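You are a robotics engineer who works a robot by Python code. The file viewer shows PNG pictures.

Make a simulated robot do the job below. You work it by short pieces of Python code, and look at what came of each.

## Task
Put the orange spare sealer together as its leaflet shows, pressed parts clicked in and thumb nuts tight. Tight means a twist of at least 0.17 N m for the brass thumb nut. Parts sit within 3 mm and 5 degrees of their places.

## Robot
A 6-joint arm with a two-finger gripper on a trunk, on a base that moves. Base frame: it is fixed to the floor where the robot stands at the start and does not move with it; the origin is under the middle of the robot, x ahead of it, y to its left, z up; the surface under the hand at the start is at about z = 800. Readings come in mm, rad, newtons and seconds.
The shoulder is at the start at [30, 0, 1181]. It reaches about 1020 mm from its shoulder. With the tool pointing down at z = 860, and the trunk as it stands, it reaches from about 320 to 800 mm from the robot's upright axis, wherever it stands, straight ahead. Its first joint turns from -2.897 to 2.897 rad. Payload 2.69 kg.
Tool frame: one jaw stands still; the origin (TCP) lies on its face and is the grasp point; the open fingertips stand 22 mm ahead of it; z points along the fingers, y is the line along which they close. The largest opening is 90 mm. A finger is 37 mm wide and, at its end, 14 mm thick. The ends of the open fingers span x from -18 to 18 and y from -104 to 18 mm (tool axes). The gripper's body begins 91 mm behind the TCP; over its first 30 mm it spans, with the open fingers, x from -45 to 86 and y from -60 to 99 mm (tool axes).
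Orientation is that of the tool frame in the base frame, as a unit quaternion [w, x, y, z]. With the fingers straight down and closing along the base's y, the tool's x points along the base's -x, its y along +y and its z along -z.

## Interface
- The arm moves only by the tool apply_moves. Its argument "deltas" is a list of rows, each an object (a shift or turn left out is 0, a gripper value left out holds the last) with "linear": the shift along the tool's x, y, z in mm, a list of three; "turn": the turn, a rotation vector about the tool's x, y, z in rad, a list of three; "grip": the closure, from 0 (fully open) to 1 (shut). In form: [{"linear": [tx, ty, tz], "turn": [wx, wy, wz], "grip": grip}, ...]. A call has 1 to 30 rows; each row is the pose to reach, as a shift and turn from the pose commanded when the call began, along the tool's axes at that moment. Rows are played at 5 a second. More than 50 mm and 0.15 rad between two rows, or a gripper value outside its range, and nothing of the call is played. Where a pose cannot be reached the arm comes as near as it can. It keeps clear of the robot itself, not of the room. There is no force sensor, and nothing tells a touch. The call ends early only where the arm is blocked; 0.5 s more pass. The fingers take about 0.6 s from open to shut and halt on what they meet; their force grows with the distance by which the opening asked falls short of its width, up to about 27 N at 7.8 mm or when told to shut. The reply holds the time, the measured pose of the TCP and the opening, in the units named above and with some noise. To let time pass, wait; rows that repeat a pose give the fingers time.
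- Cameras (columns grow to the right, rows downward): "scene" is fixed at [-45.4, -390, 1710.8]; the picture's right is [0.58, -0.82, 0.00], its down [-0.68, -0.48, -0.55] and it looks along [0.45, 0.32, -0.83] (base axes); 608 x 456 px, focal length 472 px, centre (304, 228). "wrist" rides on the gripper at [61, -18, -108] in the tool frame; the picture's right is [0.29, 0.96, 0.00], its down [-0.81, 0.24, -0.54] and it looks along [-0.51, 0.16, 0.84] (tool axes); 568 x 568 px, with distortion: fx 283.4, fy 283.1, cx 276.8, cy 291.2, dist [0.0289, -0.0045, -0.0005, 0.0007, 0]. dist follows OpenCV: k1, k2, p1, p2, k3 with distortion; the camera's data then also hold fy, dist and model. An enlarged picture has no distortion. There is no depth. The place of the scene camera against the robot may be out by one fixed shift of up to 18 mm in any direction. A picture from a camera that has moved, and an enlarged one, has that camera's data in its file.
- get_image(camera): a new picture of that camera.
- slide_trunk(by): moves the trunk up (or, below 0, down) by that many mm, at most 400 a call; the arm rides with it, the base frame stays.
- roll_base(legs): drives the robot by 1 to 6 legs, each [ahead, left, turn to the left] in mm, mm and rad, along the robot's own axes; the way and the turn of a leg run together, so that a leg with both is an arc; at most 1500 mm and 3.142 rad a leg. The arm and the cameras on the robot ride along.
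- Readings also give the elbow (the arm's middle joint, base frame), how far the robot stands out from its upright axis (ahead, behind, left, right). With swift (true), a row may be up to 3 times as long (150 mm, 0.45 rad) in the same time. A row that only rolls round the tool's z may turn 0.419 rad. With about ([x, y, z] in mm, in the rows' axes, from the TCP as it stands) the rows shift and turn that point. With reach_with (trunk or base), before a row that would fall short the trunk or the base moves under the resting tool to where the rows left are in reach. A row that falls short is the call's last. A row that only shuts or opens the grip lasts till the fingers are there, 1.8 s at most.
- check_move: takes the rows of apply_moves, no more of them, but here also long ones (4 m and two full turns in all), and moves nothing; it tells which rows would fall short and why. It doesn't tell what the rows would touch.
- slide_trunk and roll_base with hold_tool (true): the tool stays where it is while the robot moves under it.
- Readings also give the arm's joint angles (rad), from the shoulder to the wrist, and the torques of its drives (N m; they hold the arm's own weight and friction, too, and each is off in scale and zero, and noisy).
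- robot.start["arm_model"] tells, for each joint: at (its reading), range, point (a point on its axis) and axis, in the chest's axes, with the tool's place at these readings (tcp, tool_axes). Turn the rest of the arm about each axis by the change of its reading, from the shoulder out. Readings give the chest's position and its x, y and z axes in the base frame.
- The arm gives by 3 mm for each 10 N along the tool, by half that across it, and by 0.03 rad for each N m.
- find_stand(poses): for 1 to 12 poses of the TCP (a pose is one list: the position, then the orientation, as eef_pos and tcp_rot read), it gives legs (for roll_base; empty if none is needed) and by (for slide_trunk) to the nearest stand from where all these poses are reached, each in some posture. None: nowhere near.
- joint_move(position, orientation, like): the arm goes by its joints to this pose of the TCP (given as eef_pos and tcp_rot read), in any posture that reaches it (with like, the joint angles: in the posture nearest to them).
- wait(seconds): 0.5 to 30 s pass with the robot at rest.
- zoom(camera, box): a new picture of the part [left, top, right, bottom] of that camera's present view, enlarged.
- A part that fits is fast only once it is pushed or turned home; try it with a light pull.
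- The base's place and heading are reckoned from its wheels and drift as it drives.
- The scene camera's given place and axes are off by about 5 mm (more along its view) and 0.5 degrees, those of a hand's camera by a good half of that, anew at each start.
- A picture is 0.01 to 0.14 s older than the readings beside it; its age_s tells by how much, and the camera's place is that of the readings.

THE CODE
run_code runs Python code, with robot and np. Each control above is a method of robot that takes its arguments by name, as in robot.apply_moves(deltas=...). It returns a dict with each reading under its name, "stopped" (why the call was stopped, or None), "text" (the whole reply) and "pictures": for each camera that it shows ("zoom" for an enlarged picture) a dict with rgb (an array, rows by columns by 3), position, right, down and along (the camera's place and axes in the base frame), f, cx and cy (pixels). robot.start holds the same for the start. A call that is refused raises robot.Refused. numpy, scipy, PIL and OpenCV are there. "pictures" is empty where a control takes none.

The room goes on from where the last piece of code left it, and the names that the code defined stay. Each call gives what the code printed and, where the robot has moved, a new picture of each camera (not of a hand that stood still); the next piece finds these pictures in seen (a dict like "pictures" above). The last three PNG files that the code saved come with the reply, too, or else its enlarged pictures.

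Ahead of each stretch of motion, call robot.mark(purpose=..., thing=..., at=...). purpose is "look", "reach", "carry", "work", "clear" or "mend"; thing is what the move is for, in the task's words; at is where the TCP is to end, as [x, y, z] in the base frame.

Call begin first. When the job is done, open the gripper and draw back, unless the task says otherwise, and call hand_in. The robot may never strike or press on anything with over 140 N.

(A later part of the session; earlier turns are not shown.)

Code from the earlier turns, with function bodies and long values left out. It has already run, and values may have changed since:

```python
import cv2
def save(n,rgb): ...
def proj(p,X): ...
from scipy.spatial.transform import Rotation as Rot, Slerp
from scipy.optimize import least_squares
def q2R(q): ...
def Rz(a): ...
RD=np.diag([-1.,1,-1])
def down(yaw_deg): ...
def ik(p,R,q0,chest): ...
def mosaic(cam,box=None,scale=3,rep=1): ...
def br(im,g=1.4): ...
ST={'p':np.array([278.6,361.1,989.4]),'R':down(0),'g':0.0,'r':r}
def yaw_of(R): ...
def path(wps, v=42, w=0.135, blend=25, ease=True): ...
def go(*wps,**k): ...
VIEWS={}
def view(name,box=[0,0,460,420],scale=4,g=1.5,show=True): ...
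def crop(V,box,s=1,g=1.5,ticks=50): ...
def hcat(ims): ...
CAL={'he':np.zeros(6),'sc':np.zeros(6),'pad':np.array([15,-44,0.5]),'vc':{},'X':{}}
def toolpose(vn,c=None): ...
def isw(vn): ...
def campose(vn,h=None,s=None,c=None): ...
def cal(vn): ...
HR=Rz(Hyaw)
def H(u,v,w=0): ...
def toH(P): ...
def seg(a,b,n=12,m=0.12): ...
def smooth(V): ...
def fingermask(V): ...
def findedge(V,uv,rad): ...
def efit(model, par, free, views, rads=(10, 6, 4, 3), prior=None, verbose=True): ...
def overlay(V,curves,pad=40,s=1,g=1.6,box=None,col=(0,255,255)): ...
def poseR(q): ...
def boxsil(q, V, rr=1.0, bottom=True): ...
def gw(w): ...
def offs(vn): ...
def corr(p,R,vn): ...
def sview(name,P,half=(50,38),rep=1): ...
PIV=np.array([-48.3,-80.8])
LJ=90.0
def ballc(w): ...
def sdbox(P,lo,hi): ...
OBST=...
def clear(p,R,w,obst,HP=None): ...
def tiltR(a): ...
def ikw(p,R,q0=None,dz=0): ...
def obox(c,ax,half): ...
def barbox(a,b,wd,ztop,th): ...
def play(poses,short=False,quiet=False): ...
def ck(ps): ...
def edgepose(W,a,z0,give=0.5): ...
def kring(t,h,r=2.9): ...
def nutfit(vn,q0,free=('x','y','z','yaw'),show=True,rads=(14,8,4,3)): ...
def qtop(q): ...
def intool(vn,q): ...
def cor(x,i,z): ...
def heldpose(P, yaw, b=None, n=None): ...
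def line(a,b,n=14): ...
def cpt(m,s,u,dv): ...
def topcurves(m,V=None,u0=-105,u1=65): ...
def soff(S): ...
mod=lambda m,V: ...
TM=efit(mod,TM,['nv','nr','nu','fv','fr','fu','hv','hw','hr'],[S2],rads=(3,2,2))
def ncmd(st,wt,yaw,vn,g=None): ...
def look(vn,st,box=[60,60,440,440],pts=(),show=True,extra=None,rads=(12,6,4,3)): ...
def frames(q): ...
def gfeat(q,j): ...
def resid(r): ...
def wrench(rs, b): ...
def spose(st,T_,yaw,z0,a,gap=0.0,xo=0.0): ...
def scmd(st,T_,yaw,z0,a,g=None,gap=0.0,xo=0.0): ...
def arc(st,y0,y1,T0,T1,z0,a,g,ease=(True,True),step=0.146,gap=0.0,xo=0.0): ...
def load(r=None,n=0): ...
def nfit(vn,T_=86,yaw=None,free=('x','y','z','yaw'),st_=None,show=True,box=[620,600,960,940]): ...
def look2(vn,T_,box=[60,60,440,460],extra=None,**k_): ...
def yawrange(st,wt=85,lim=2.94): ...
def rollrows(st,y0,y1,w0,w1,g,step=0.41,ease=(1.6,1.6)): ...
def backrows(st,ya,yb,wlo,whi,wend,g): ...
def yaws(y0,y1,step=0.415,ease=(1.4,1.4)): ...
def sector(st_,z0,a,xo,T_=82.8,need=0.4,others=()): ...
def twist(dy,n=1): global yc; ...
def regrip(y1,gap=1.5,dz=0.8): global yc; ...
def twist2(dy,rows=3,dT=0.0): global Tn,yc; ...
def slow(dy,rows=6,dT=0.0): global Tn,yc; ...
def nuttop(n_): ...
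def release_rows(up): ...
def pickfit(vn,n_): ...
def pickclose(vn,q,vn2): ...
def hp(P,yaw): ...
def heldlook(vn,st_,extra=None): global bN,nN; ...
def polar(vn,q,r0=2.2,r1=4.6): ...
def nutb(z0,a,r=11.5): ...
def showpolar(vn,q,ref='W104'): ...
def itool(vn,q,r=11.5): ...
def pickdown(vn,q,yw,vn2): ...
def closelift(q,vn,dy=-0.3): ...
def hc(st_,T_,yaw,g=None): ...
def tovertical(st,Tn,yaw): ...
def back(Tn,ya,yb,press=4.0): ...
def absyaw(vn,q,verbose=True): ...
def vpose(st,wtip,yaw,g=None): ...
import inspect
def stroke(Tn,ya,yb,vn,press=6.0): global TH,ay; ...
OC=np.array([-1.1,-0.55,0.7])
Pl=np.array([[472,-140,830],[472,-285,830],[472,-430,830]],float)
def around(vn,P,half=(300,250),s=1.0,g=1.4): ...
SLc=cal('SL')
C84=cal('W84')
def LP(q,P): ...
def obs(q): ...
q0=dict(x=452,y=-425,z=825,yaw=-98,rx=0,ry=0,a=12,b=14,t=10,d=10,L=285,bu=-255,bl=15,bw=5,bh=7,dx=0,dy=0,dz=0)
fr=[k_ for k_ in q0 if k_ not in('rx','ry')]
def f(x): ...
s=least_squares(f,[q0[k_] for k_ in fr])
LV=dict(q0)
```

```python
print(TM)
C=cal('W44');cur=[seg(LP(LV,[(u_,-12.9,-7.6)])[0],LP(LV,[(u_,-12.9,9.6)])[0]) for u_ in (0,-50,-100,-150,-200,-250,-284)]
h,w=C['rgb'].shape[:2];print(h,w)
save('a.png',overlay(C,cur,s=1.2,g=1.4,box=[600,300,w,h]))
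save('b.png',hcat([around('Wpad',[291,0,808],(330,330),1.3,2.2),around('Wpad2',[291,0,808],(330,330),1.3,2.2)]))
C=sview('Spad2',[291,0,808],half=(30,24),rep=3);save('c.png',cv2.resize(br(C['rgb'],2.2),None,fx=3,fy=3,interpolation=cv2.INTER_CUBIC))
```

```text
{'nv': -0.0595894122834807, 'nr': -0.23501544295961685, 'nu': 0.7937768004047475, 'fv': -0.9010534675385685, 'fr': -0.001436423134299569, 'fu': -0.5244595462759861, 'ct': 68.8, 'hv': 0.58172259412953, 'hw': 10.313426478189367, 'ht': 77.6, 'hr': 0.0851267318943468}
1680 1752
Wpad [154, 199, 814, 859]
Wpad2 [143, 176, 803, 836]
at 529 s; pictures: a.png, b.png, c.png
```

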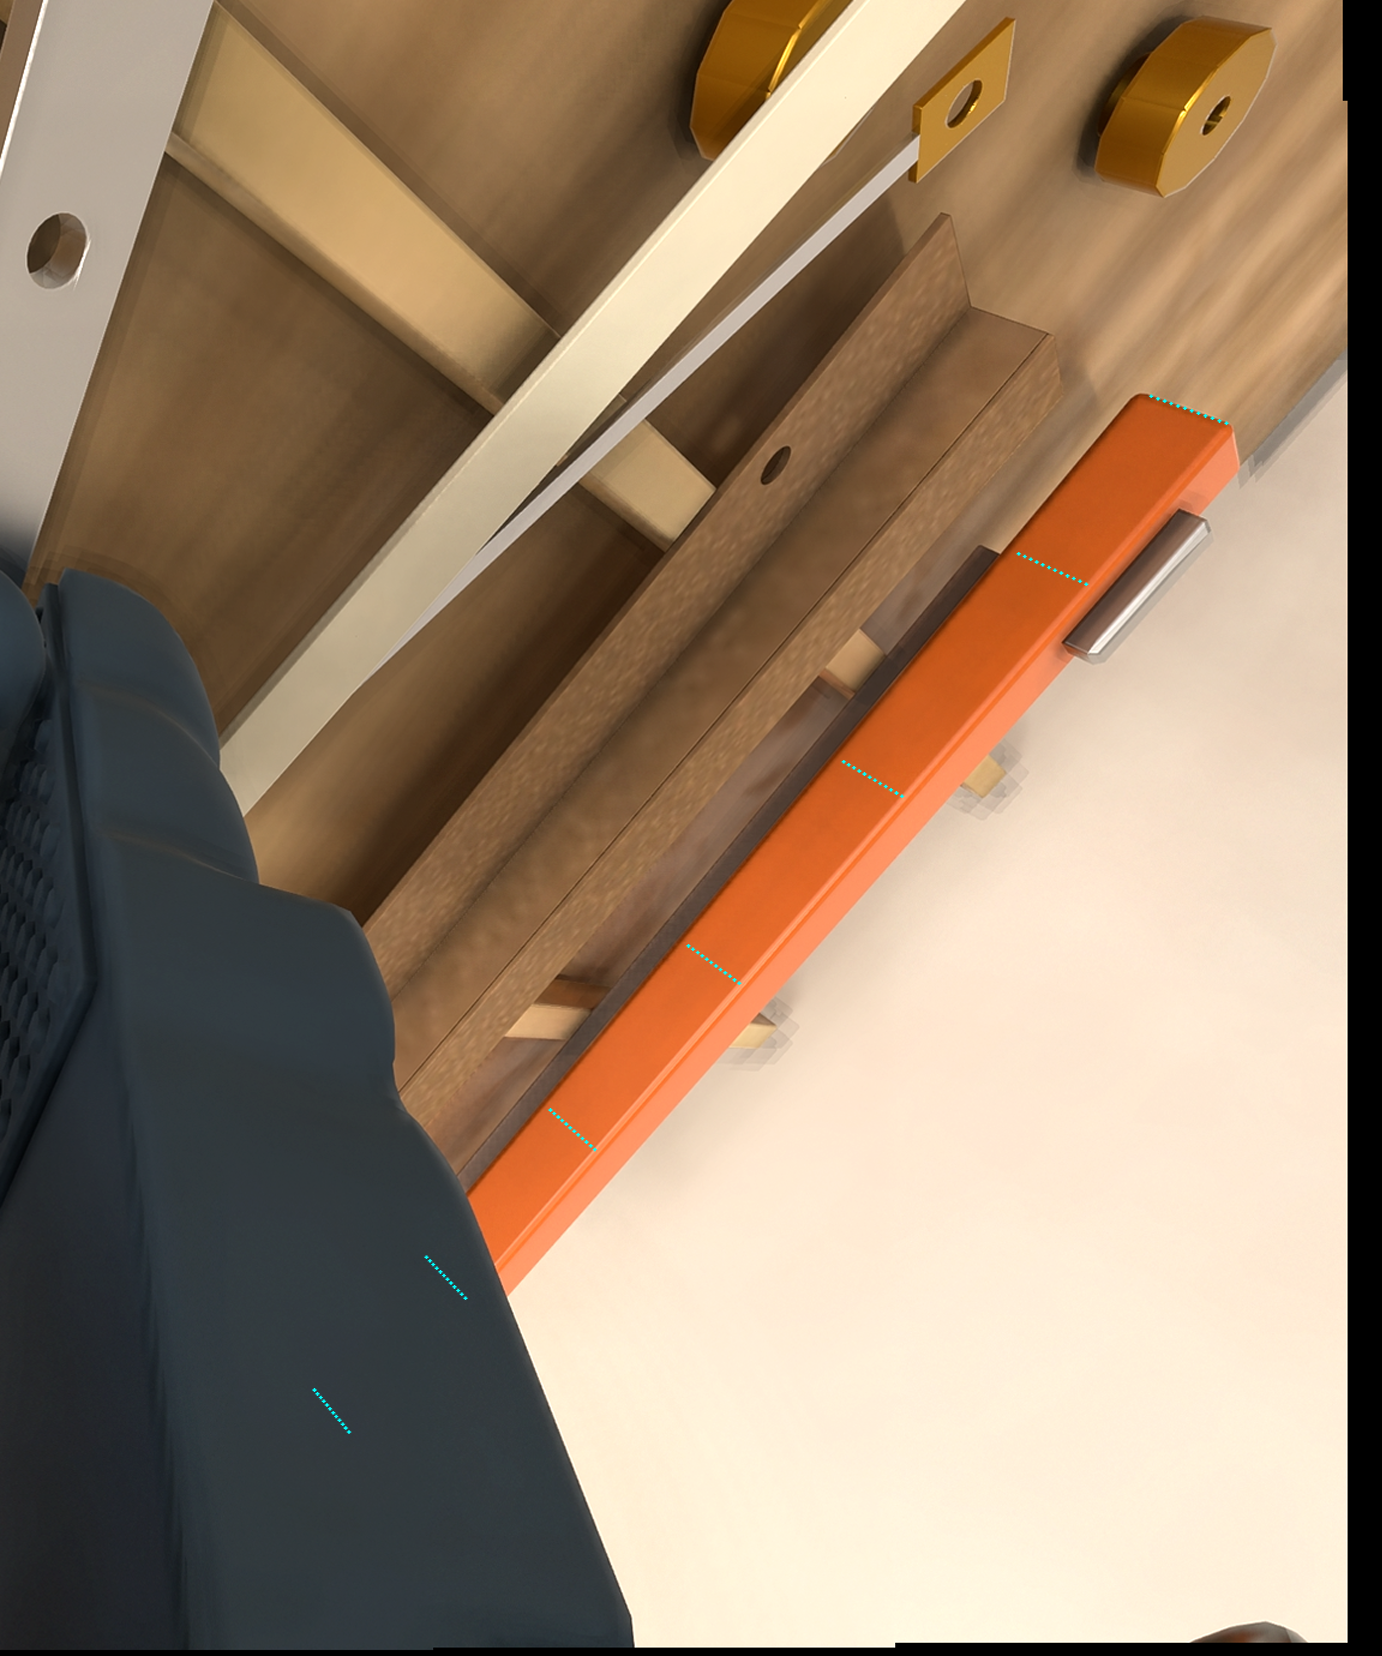

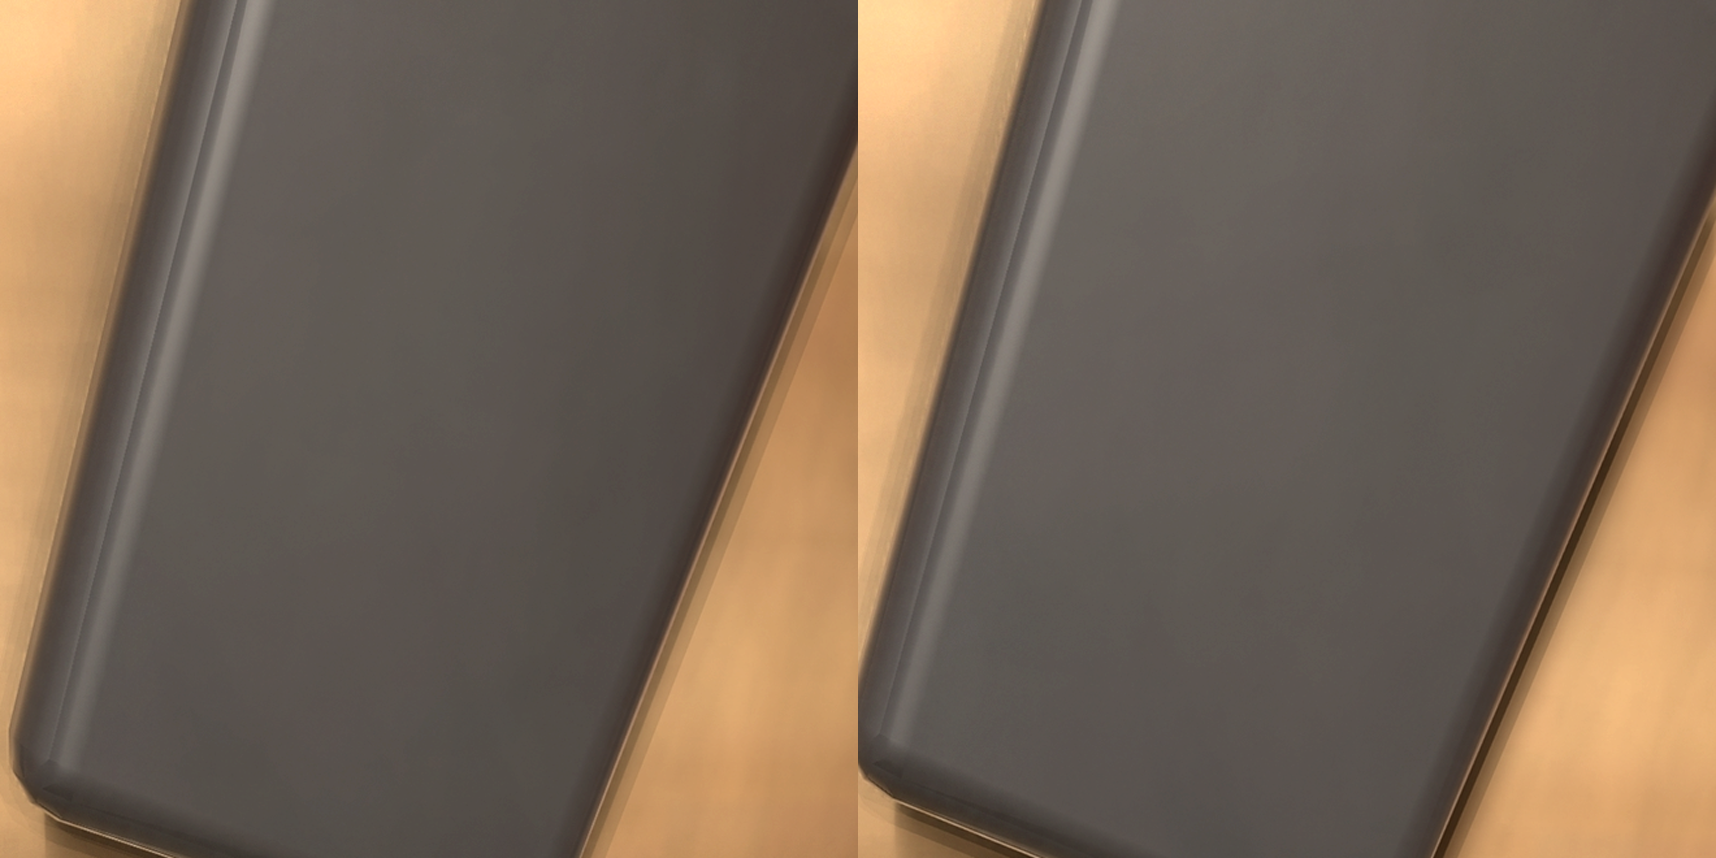

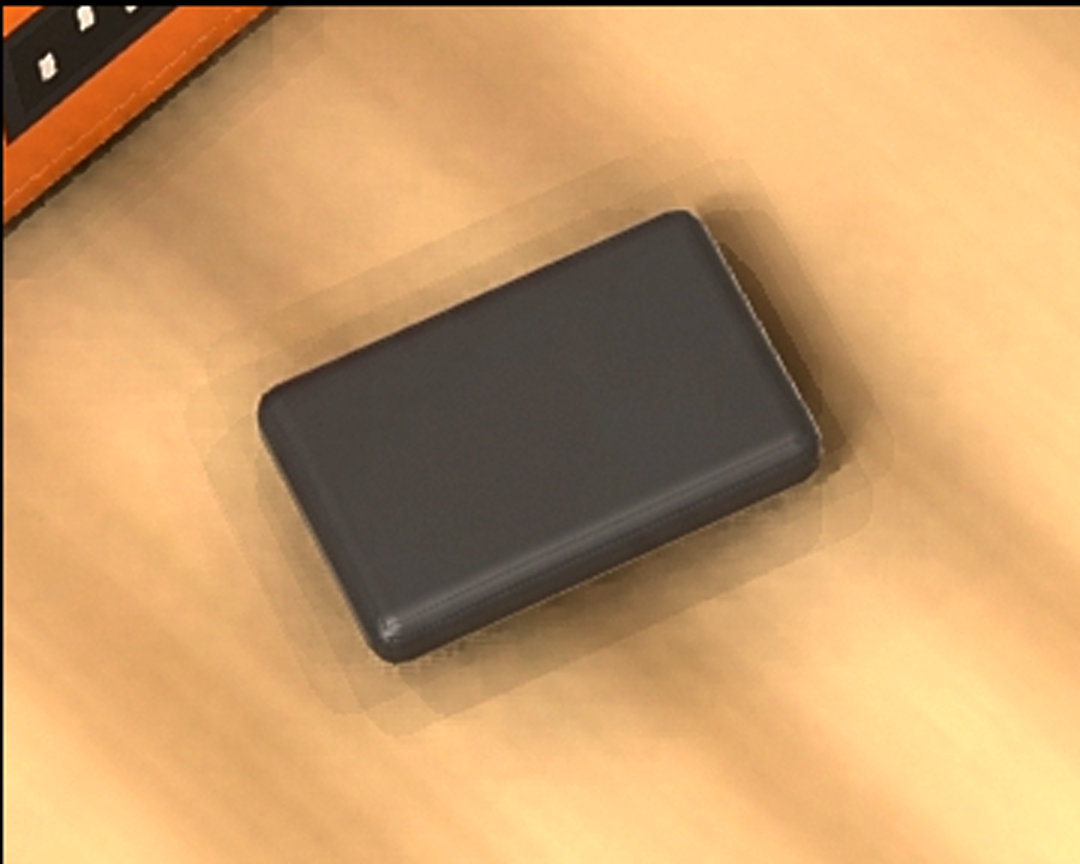

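```python
print(PIV,LJ,[ (w_,ballc(w_).round(1).tolist()) for w_ in (10,12,20,26,32,36,42,50,56)])
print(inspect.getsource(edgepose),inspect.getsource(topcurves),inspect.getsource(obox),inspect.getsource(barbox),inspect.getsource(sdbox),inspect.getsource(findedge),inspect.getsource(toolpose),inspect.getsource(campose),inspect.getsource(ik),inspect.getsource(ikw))
ims=[]
for vn in ('Wpad','Wpad2'):
    C=cal(vn);print(vn,C['rgb'].shape,C['position'].round(0));ims.append(br(C['rgb'],2.0))
save('a.png',cv2.resize(hcat(ims),None,fx=0.8,fy=0.8))
```

```text
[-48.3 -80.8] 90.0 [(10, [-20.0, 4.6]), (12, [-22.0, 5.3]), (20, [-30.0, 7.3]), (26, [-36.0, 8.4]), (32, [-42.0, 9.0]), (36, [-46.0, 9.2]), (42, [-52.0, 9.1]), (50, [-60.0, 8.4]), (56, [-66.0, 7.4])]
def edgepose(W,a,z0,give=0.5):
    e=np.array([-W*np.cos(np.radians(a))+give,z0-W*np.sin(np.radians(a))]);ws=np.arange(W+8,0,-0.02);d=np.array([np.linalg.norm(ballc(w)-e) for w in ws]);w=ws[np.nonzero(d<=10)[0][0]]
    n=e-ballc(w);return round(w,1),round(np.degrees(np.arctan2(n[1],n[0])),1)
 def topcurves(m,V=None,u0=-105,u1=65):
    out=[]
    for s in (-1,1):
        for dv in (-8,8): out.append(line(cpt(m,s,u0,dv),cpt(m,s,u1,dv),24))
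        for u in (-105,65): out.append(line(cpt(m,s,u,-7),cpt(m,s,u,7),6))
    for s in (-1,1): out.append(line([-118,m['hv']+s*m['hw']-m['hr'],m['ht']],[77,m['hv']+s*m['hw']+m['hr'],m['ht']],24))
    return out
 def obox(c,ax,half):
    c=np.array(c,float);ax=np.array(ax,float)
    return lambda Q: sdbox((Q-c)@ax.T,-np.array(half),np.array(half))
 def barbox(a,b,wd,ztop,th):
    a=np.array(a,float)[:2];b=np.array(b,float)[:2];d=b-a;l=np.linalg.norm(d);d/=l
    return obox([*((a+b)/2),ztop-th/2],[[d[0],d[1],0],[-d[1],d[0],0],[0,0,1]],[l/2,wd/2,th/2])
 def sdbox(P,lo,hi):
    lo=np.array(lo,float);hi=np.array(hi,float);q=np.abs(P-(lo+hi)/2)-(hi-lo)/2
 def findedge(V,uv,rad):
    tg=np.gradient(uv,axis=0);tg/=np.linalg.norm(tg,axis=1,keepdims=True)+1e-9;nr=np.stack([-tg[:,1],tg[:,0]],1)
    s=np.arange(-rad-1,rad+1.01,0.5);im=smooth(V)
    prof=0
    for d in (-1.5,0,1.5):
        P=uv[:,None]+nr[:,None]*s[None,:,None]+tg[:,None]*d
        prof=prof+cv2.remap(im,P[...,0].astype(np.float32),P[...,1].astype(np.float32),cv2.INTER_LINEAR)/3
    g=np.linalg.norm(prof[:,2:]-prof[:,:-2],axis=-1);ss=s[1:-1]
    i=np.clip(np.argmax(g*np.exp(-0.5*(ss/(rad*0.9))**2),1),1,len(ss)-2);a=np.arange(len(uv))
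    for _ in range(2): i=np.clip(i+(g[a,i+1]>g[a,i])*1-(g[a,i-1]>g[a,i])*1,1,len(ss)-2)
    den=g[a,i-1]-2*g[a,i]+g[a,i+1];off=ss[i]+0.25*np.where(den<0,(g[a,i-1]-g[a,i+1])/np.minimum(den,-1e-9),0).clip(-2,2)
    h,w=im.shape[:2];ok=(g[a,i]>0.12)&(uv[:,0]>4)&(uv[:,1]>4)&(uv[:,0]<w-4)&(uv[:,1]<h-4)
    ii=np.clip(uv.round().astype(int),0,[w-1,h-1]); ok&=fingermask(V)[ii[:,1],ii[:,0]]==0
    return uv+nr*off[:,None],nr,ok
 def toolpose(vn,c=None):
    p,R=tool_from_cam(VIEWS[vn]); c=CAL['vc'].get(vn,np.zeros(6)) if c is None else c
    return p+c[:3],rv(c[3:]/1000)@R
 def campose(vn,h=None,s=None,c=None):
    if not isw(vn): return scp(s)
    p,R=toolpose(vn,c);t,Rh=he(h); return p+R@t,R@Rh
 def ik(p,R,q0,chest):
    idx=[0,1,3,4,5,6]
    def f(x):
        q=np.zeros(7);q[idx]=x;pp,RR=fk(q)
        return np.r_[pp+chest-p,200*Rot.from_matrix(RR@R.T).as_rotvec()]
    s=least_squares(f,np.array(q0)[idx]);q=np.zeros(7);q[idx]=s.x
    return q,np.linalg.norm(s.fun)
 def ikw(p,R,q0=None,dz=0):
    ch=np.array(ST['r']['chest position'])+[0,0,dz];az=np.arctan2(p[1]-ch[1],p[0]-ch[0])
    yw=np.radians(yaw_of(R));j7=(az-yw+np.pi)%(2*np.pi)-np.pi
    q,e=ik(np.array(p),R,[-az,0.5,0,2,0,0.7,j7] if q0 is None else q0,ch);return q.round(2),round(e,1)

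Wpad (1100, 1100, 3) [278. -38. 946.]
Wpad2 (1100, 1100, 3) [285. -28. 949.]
at 529 s; pictures: a.png
```

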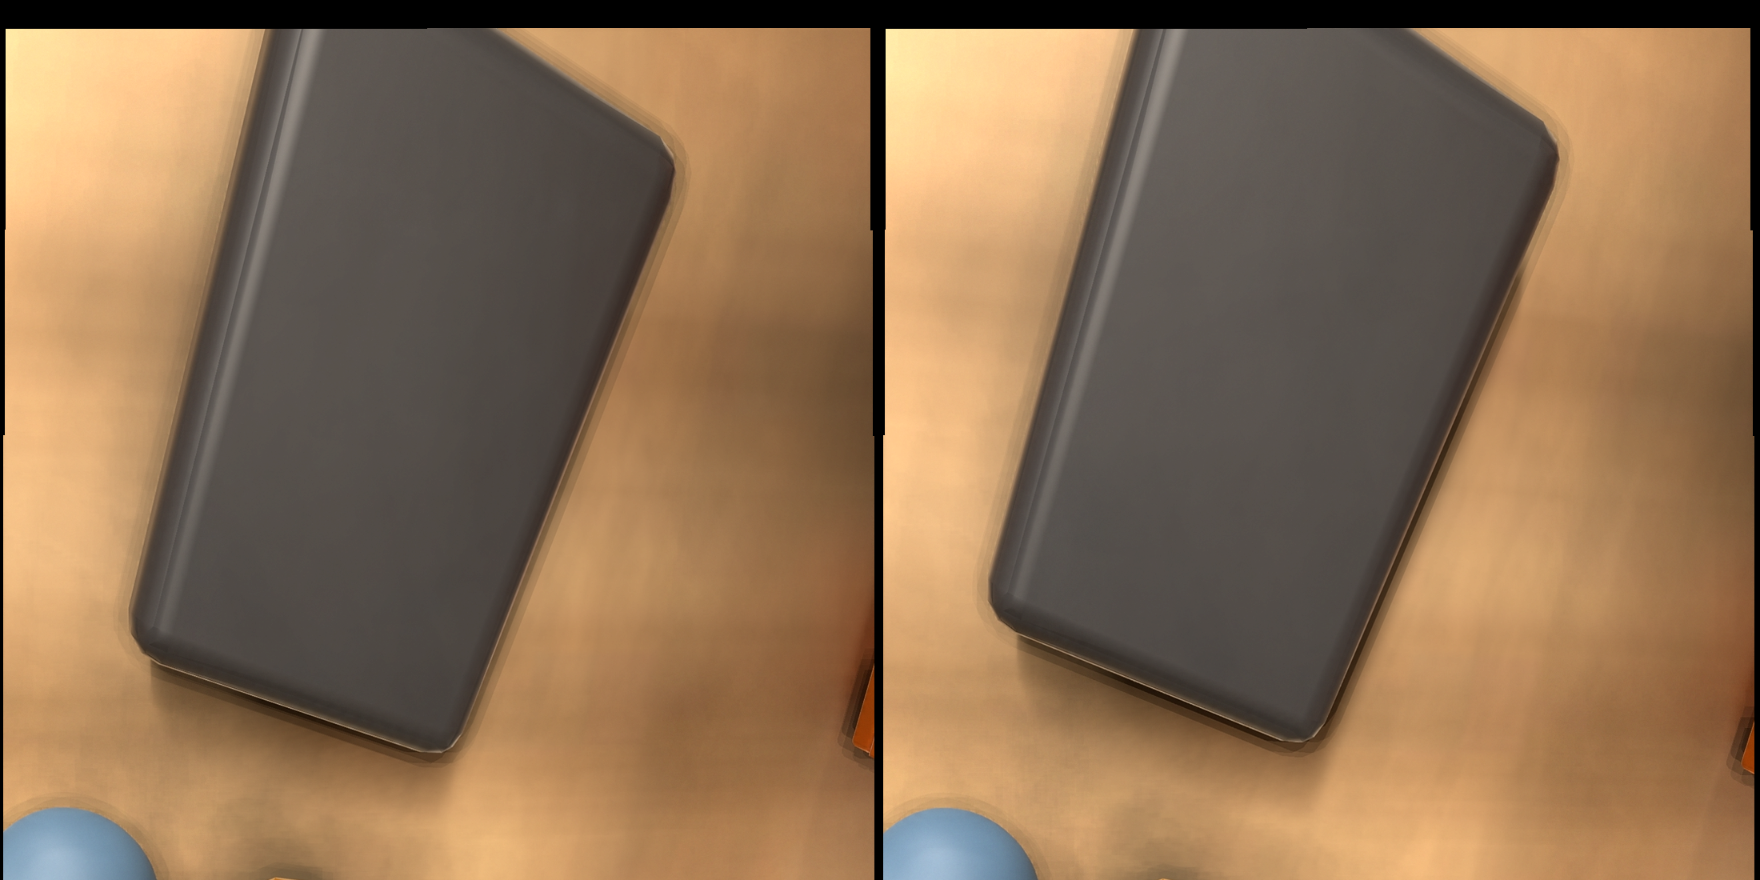

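```python
GX=-142.0;LZ0=2.3   # grip station on the lever; lever top at this tool z
def levergrip(q,gap=0.0,up=0.0):
    R_=poseR(q)@Rz(np.radians(0))@RD   # tool x = -lever x, tool y = +lever y
    return LP(q,[(GX,q['b']+gap,q['t']+LZ0+up)])[0],R_
pg,Rg=levergrip(LV);print(pg,toH(pg),yaw_of(Rg),(HR.T@Rg).round(2))
pa=levergrip(LV,gap=3.5,up=30)[0]
rows,p0,R0=release_rows(3.6)
sv=dict(ST);ST['p']=p0;ST['g']=gw(28)
ps1=path([(p0+R0[:,1]*1.2-R0[:,2]*3,R0,gw(28)),(p0+R0[:,1]*1.2-R0[:,2]*14,R0,gw(28))],v=10,blend=2,ease=False)
ST['p']=ps1[-1][0]
ps2=path([(H(-55,-22,132),down(-93)@tiltR(18),gw(30)),(H(150,62,146),down(-95)@tiltR(10),gw(36)),(H(425,200,112),down(-96.5)@tiltR(1.5),None),(pa+[0,0,18],Rg,None),(pa,Rg,None)],v=47,blend=30)
ST.update(sv)
ps=ps1+ps2
for p_,R_,_ in ps: print(toH(p_).round(1),'%.0f'%yaw_of(R_),'%.1f %s'%clear(toH(p_+OC),HR.T@R_,30,OBST),'cam v %.0f'%toH(p_+R_@[0,135,-120])[1])
ck(rows+ps)
```

```text
[ 470.32  -281.587  838.491] [485.793 222.78   39.462] -96.92628477111248 [[-1.   -0.02  0.  ]
 [-0.02  1.    0.  ]
 [ 0.    0.   -1.  ]]
[-82.1 -23.9 106.5] -92 1.9 nNL cam v 61
[-81.9 -26.4 113.2] -92 8.6 nNL cam v 59
[-70.1 -24.4 121.5] -93 16.6 nNL cam v 63
[-34.6 -13.6 133.4] -93 33.4 nNL cam v 80
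[  7.2   3.5 136.2] -94 25.1 nNR cam v 101
[ 49.   20.6 139.1] -94 28.6 nNR cam v 122
[ 90.7  37.7 142. ] -94 21.2 earN cam v 144
[132.5  54.9 144.6] -95 15.9 earF cam v 165
[173.4  73.7 143.1] -95 24.1 earF cam v 187
[213.5  93.9 138.1] -95 59.3 earF cam v 211
[253.7 114.1 133.2] -96 102.1 earF cam v 234
[293.9 134.2 128.2] -96 146.1 earF cam v 257
[334.1 154.4 123.2] -96 190.4 earF cam v 280
[374.3 174.5 118.3] -96 234.8 earF cam v 303
[414.4 194.5 112.7] -96 279.1 earF cam v 326
[453.7 212.4 100.4] -97 321.6 earF cam v 346
[485.  226.   83.4] -97 355.0 earF cam v 361
[485.7 226.3  69.5] -97 355.3 earF cam v 361
20 every row is in reach
at 529 s; pictures: scene, wrist
```

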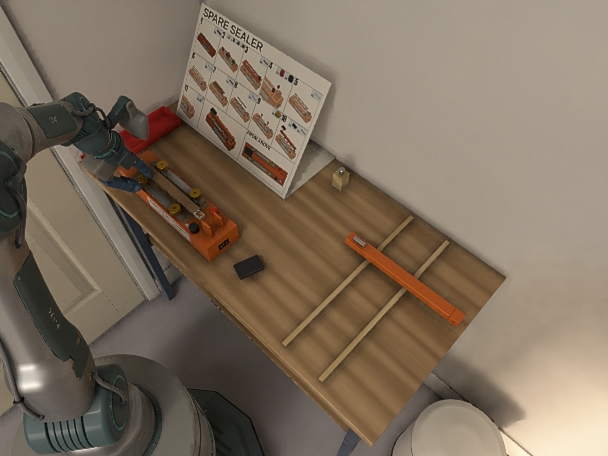

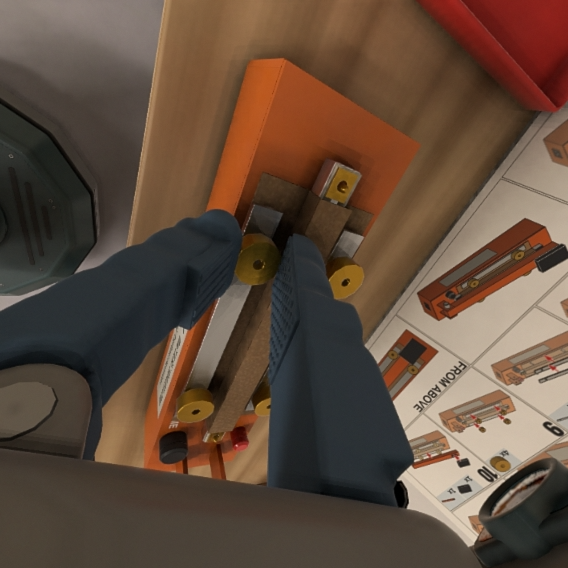

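```python
p_,R_=np.array(ST['r']['eef_pos']),q2R(ST['r']['tcp_rot'])
C=sview('Shand',p_+R_@[0,60,-100],half=(55,50),rep=2)
cur=[np.array([p_+R_@[0,y_,z_] for z_ in np.arange(-200,-70,5)]) for y_ in (99,135,155)]+[np.array([p_+R_@[x_,135,-120] for x_ in np.arange(-40,41,10)])]
a=overlay(C,cur,s=1.4,g=1.5)
C=sview('Swall',H(486,380,0),half=(55,50),rep=1)
cur=[line([380,v_,0.7],[600,v_,0.7],20) for v_ in (361,383)]
b=overlay(C,cur,s=1.4,g=1.2);save('a.png',hcat([a,b]))
```

```text
at 529 s; pictures: a.png
```

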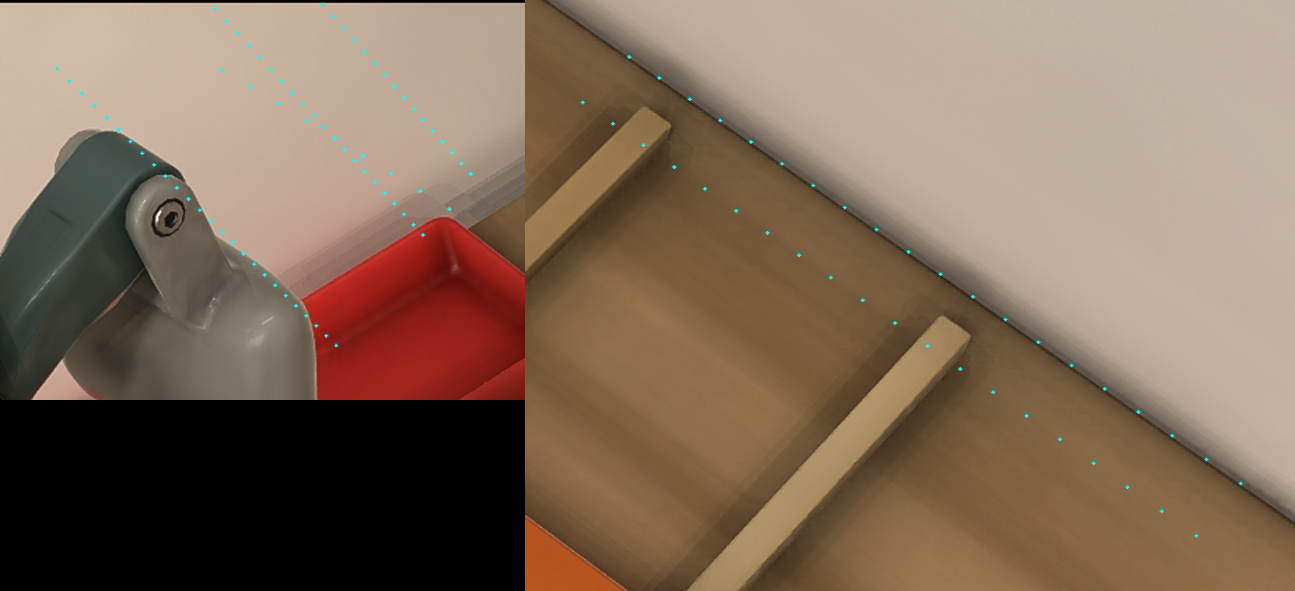

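```python
robot.mark(purpose='clear',thing='brass thumb nut',at=ps1[-1][0].tolist())
play(rows,quiet=True);print(ST['r']['opening'])
robot.mark(purpose='reach',thing='orange lever arm',at=pg.tolist())
play(ps)
V=view('W232',box=[60,0,440,500],scale=4,show=False)
def levcurves(q,V=None):
    a,b,t,d,L=q['a'],q['b'],q['t'],q['d'],q['L'];out=[]
    def S_(p,r,n=12): return LP(q,np.linspace(p,r,n))
    for s in (-1,1): out+=[S_((-L+3,s*b,t-0.6),(-a-2,s*b,t-0.6),50),S_((-a,s*b,t),(a,s*b,t),8),S_((q['bu']-q['bl'],s*q['bw'],t+q['bh']),(q['bu']+q['bl'],s*q['bw'],t+q['bh']),8)]
    out+=[S_((a,-b,t),(a,b,t)),S_((-a,-b,t),(-a,b,t)),S_((-L,-b,t-.6),(-L,b,t-.6)),S_((q['bu']+q['bl'],-q['bw'],t+q['bh']),(q['bu']+q['bl'],q['bw'],t+q['bh']),5),S_((q['bu']-q['bl'],-q['bw'],t+q['bh']),(q['bu']-q['bl'],q['bw'],t+q['bh']),5)]
    return out
C=cal('W232');save('a.png',overlay(C,levcurves(LV),s=0.8,g=1.3))
```

```text
27.9
t 534.3 pos [ 474.8 -282.   866.6] err [ 1.005  0.009 -1.891] rot err mrad [ 3. -0.  1.] yaw -96.89 open 35.6 stop None
   q [0.45, 0.695, 0.0, 1.309, 0.002, 1.136, 1.239] tau [0.72, -34.0, -1.58, -12.34, -0.07, -0.08, 0.11] chest [-137.3, -2.1, 939.3]
at 534 s; pictures: scene, wrist, a.png
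```

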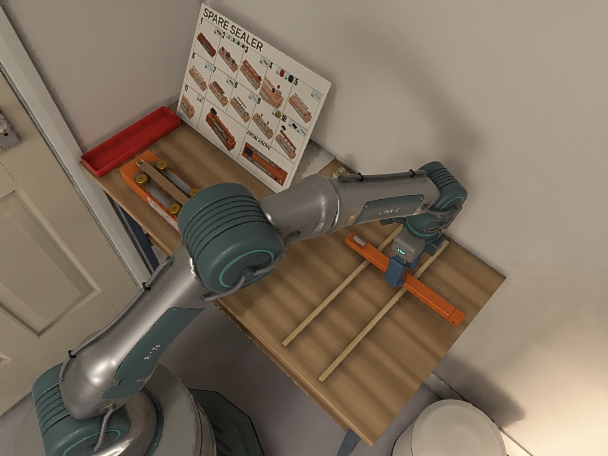

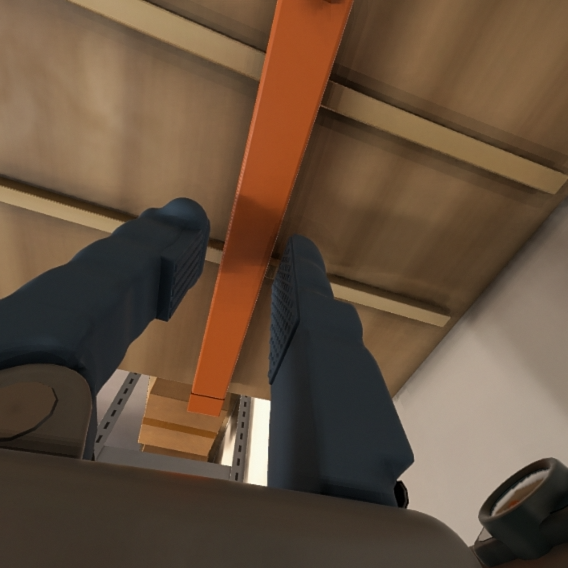

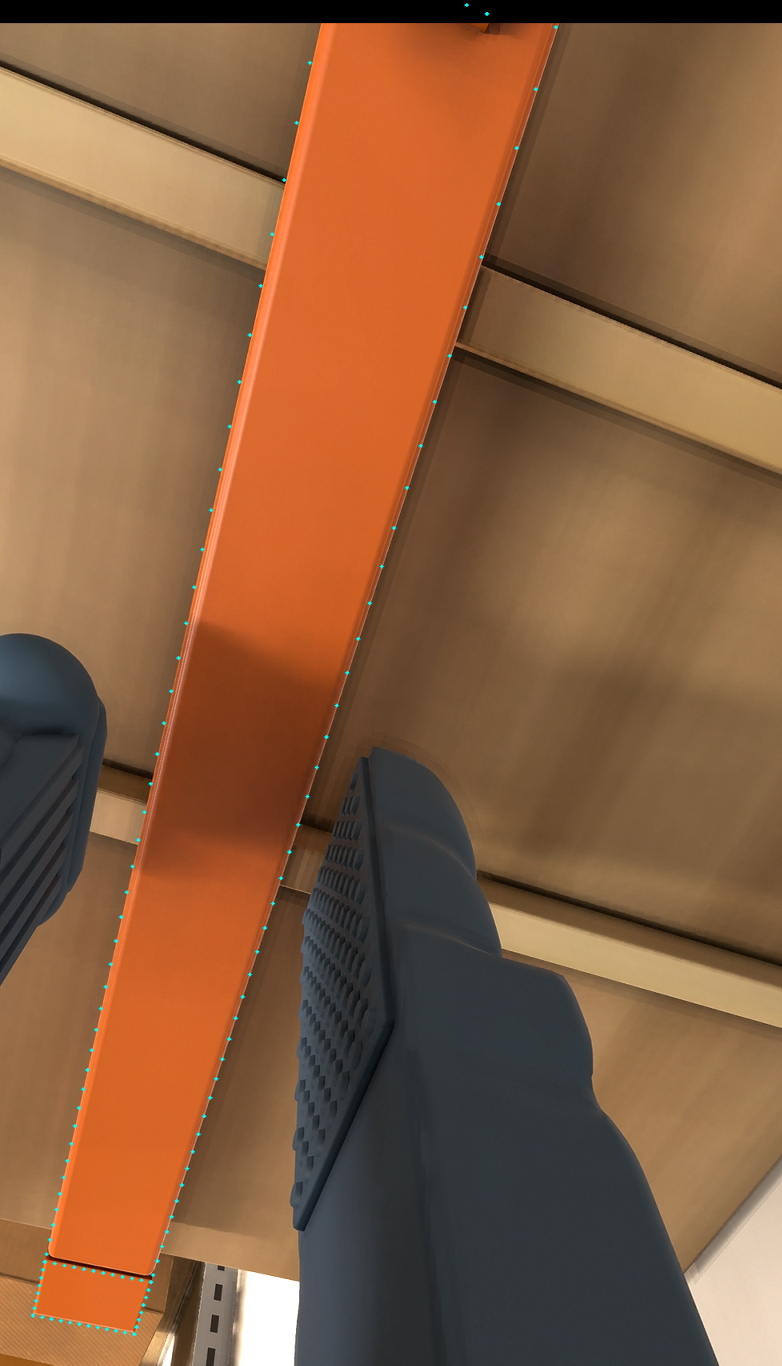

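```python
def levsil(q,V):
    # silhouette of the rounded body, the hinge block's edges and the boss's top outline
    h=q['t']+q['d'];o=LP(q,[(-(q['L']+q['a'])/2,0,-q['d'])])[0]
    def sub(q): 
        o=LP(q,[(-(q['L']+q['a'])/2,0,-q['d'])])[0];return dict(x=o[0],y=o[1],z=o[2],yaw=q['yaw'],rx=q.get('rx',0),ry=q.get('ry',0),a=q['L']-q['a'],b=2*q['b'],h=q['t']+q['d'])
    def sub2(q):
        o=LP(q,[(0,0,-q['d'])])[0];return dict(x=o[0],y=o[1],z=o[2],yaw=q['yaw'],rx=q.get('rx',0),ry=q.get('ry',0),a=2*q['a'],b=2*q['b'],h=q['t']+q['d'])
    v=q.get('_vis',q);out=[]
    b1=sub(q);b1['_vis']=sub(v);cs=boxsil(b1,V,rr=1.6)
    cv=boxsil(dict(sub(v)),V,rr=1.6)
    for c,c0 in zip(cs,cv):
        l0=(c0-np.array([v['x'],v['y'],v['z']]))@poseR(v)
        if np.ptp(l0[:,0])>100: out.append(np.linspace(c[0],c[-1],40))
        elif l0[:,0].mean()<-100: out.append(c)
    b2=sub2(q);b2['_vis']=sub2(v)
    for c,c0 in zip(boxsil(b2,V,rr=0.05),boxsil(sub2(v),V,rr=0.05)):
        l0=(c0-np.array([v['x'],v['y'],v['z']]))@poseR(v)
        if l0[:,0].mean()>-5: out.append(c)
    return out
import copy
def jointfit(model,par,free,names,rads=(8,5,3,3),sp=0.8,sr=2.0,prior=None):
    # as efit, but each hand picture's pose may give a little
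    par=dict(par);p0=dict(par);wn=[n for n in names if isw(n)];cs={n:np.zeros(6) for n in wn}
    def cam(n,c):
        V=VIEWS[n];smooth(V);fingermask(V);V2=dict(V);o,R=campose(n,c=c) if isw(n) else campose(n);V2['position']=o;V2['right'],V2['down'],V2['along']=R.T;return V2
    for rad in rads:
        Vs={n:cam(n,cs.get(n)) for n in names};tg={n:[findedge(Vs[n],proj(Vs[n],c),rad) for c in model(par,Vs[n])] for n in names}
        def f(x):
            q=dict(par);q.update(zip(free,x));q['_vis']=par;res=[]
            for n in names:
                V=Vs[n]
                if n in wn:
                    c=x[len(free)+6*wn.index(n):][:6];V=cam(n,c);res+=[c[:3]/sp*3,c[3:]/sr*3]
                for c,(uv,nr,ok) in zip(model(q,Vs[n]),tg[n]): res.append((((proj(V,c)-uv)*nr).sum(1))[ok])
            if prior: res.append(np.array([3*(q[k]-p0[k])/s_ for k,s_ in prior.items()]))
            return np.concatenate(res)
        s=least_squares(f,np.r_[[par[k] for k in free],np.concatenate([cs[n] for n in wn]) if wn else []],loss='soft_l1',f_scale=1.0,x_scale='jac')
        par.update(zip(free,map(float,s.x)));cs={n:s.x[len(free)+6*i:][:6] for i,n in enumerate(wn)}
    print({k:round(par[k],2) for k in free},'med px %.2f'%np.median(np.abs(s.fun)))
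    for n in wn: print(' ',n,cs[n].round(2))
    return par,cs
LV2,cs=jointfit(levsil,LV,['x','y','z','yaw','b','t','a','L'],['SL','W232','W84','W35b','W44','W18'],prior=dict(t=1.0))
CAL['vc']['W232']=cs['W232'];C=cal('W232');a=overlay(C,levsil(LV2,C),s=0.8,g=1.3);b=overlay(SLc,levsil(LV2,SLc),s=1.3,g=1.2);save('a.png',hcat([a,b]))
```

```text
{'x': 455.52, 'y': -299.4, 'z': 825.82, 'yaw': -96.96, 'b': 12.86, 't': 9.71, 'a': 133.26, 'L': 162.06} med px 0.52
  W232 [ 0.15 -0.2  -0.04 -0.25  0.01  0.37]
  W84 [-0.08  0.71 -0.05 -0.18  0.09  0.6 ]
  W35b [ 1.25 -0.71 -3.06  0.11 -0.26  0.04]
  W44 [ 0.12  0.07  0.04 -0.17  0.09 -0.13]
  W18 [-0.72 -1.03  0.59 -0.2   0.25  0.7 ]
at 534 s; pictures: a.png
```

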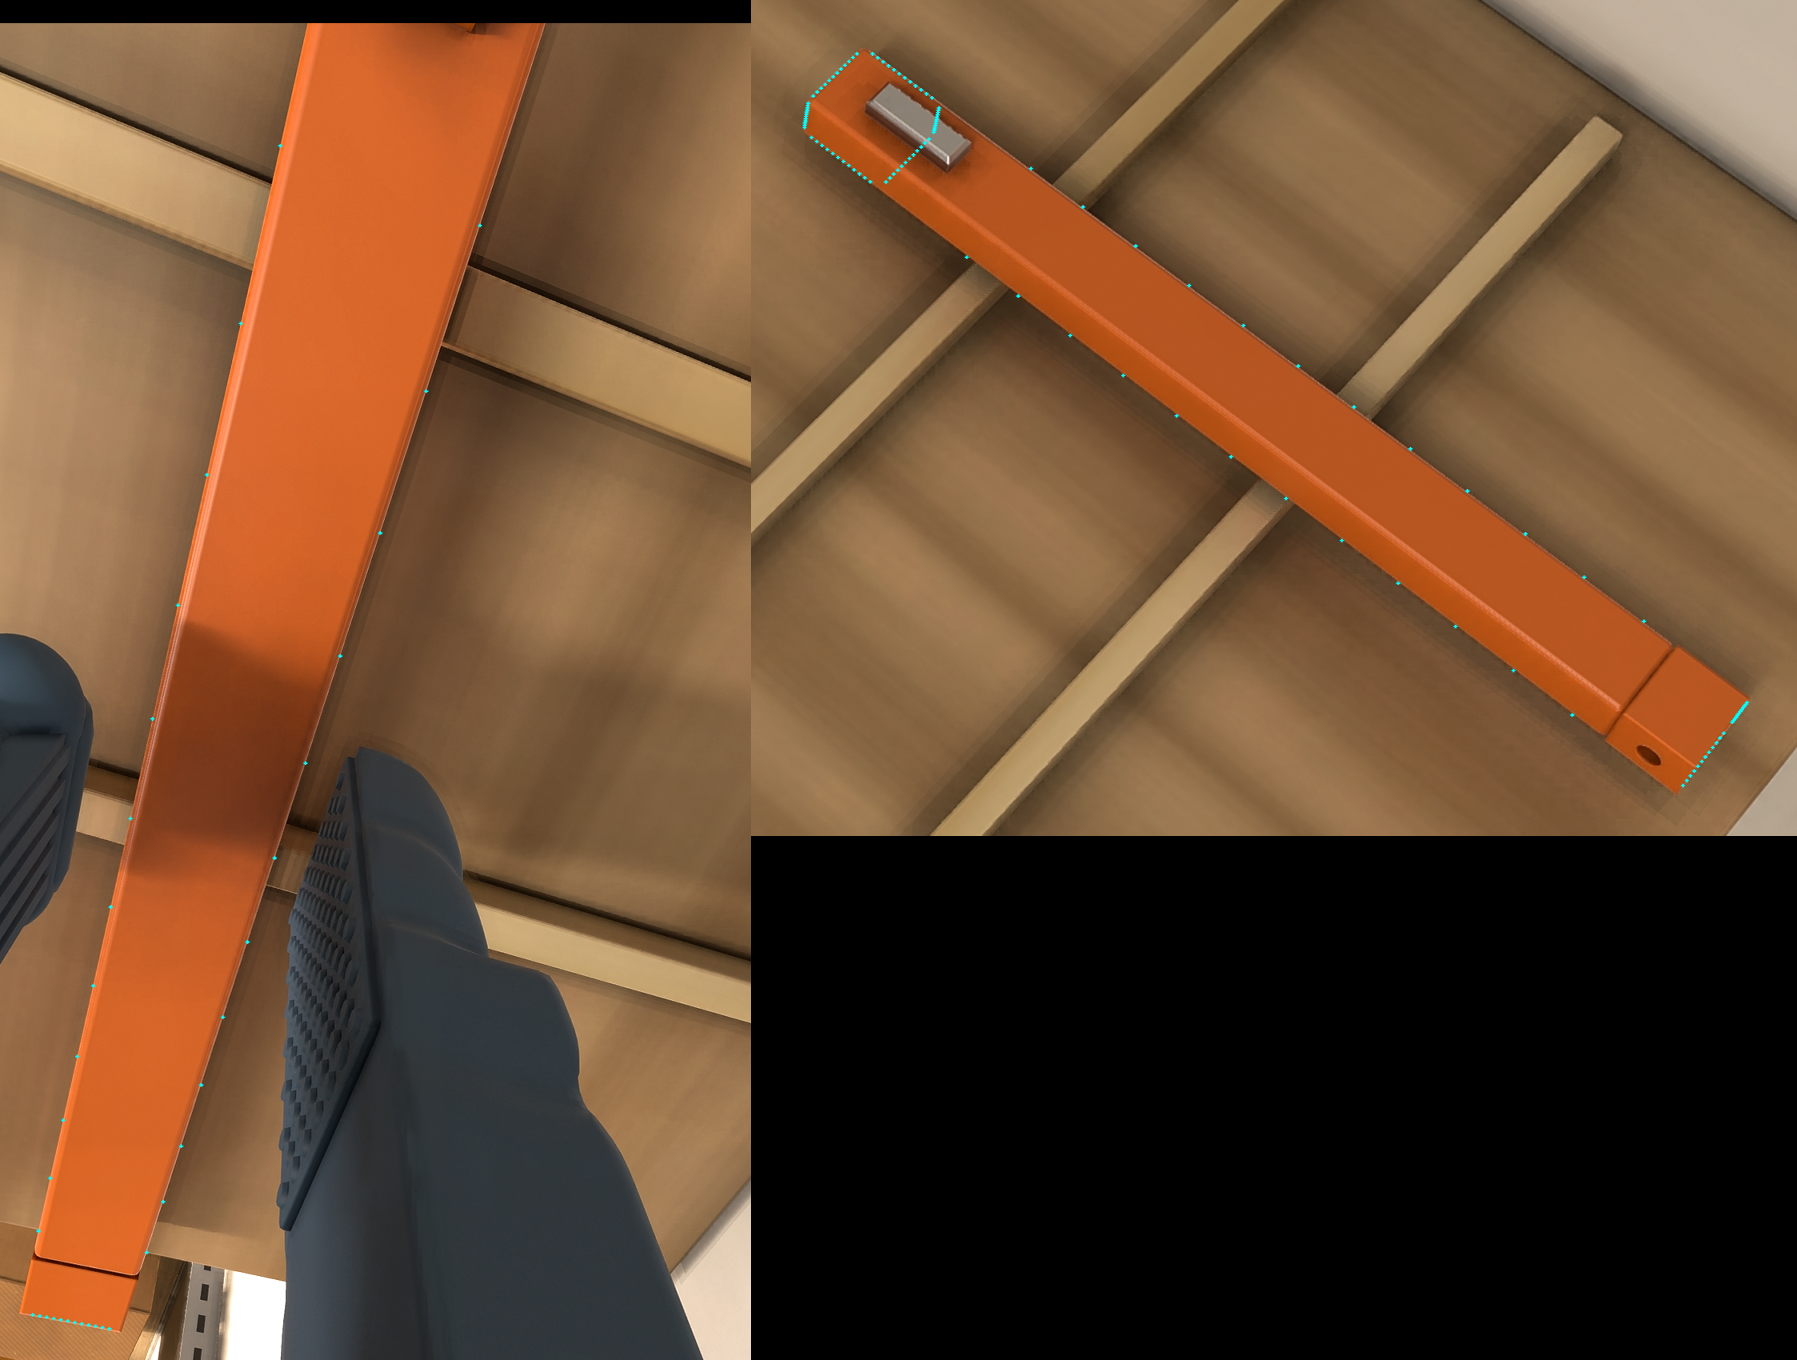

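```python
LV2,cs=jointfit(levsil,dict(LV,a=11.0),['x','y','z','yaw','b','t','L'],['SL','W232','W84','W44','W18'],prior=dict(t=1.0))
CAL['vc']['W232']=cs['W232'];C=cal('W232');a=overlay(C,levsil(LV2,C),s=1.6,g=1.3,box=[560,400,1060,900]);b=overlay(C,levsil(LV2,C),s=3,g=1.3,box=[430,1450,730,1720]);save('a.png',hcat([a,b]))
p_,R_=toolpose('W232');pg,Rg=levergrip(LV2);print('grip in tool',(R_.T@(pg-p_)).round(2),(1000*Rot.from_matrix(R_.T@Rg).as_rotvec()).round(1),offs('W232')[0])
```

```text
{'x': 440.6, 'y': -420.74, 'z': 826.25, 'yaw': -97.0, 'b': 13.06, 't': 9.29, 'L': 284.21} med px 0.37
  W232 [ 0.18  0.15  0.28  0.1  -0.    0.07]
  W84 [ 0.06  0.57 -0.06  0.17 -0.01 -0.15]
  W44 [-0.46 -0.03 -0.07 -0.1  -0.28 -0.22]
  W18 [-1.61 -0.73 -0.28 -1.08  0.03 -0.36]
grip in tool [ 0.4  -4.02 29.19] [ 0.  -1.5  2.3] [ 1.025 -0.302 -1.471]
at 534 s; pictures: a.png
```

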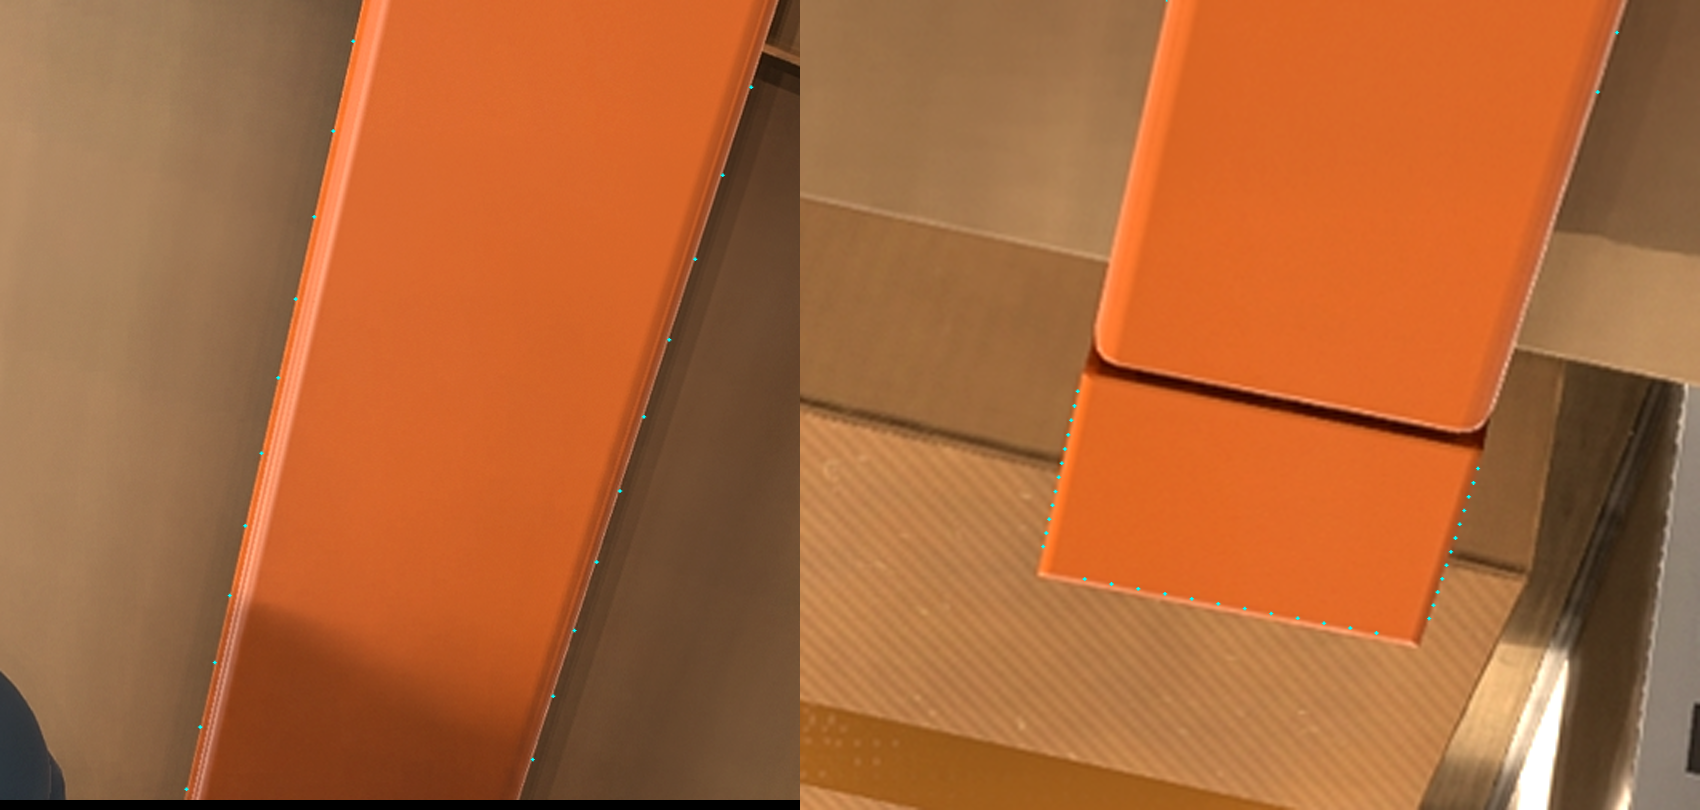

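```python
LV=LV2
pg,Rg=levergrip(LV,gap=0.15);pc,Rc=corr(pg,Rg,'W232')
go((pc+Rc[:,1]*2.5-Rc[:,2]*9,Rc,gw(34)),(pc,Rc,gw(32)),v=11,blend=4)
V=view('W233',box=[60,0,440,500],scale=4,show=False);C=cal('W233')
q=efit(levsil,LV,['x','y','z','yaw'],[C],rads=(8,5,3,3))
p_,R_=toolpose('W233');pg,Rg=levergrip(q);print('grip in tool',(R_.T@(pg-p_)).round(2),(1000*Rot.from_matrix(R_.T@Rg).as_rotvec()).round(1),offs('W233')[0]);load()
save('a.png',overlay(C,levsil(q,C),s=0.8,g=1.3))
```

```text
t 535.7 pos [ 471.1 -282.3  838.6] err [ 1.095 -1.191 -0.704] rot err mrad [6. 1. 3.] yaw -96.89 open 31.6 stop None
   q [0.452, 0.71, 0.0, 1.356, 0.003, 1.075, 1.236] tau [0.21, -32.54, -1.85, -11.22, -0.01, 0.17, 0.09] chest [-137.2, -2.2, 939.3]
{'x': 441.06, 'y': -422.33, 'z': 824.73, 'yaw': -96.76} n 109 med px 0.10
grip in tool [-1.16 -0.28  2.35] [-1.9 -2.  -1.3] [ 1.158 -0.626 -0.637]
force (u,v,w) [0.6 1.1 1.7] twist -0.013 J7 0.006
at 536 s; pictures: scene, wrist, a.png
```

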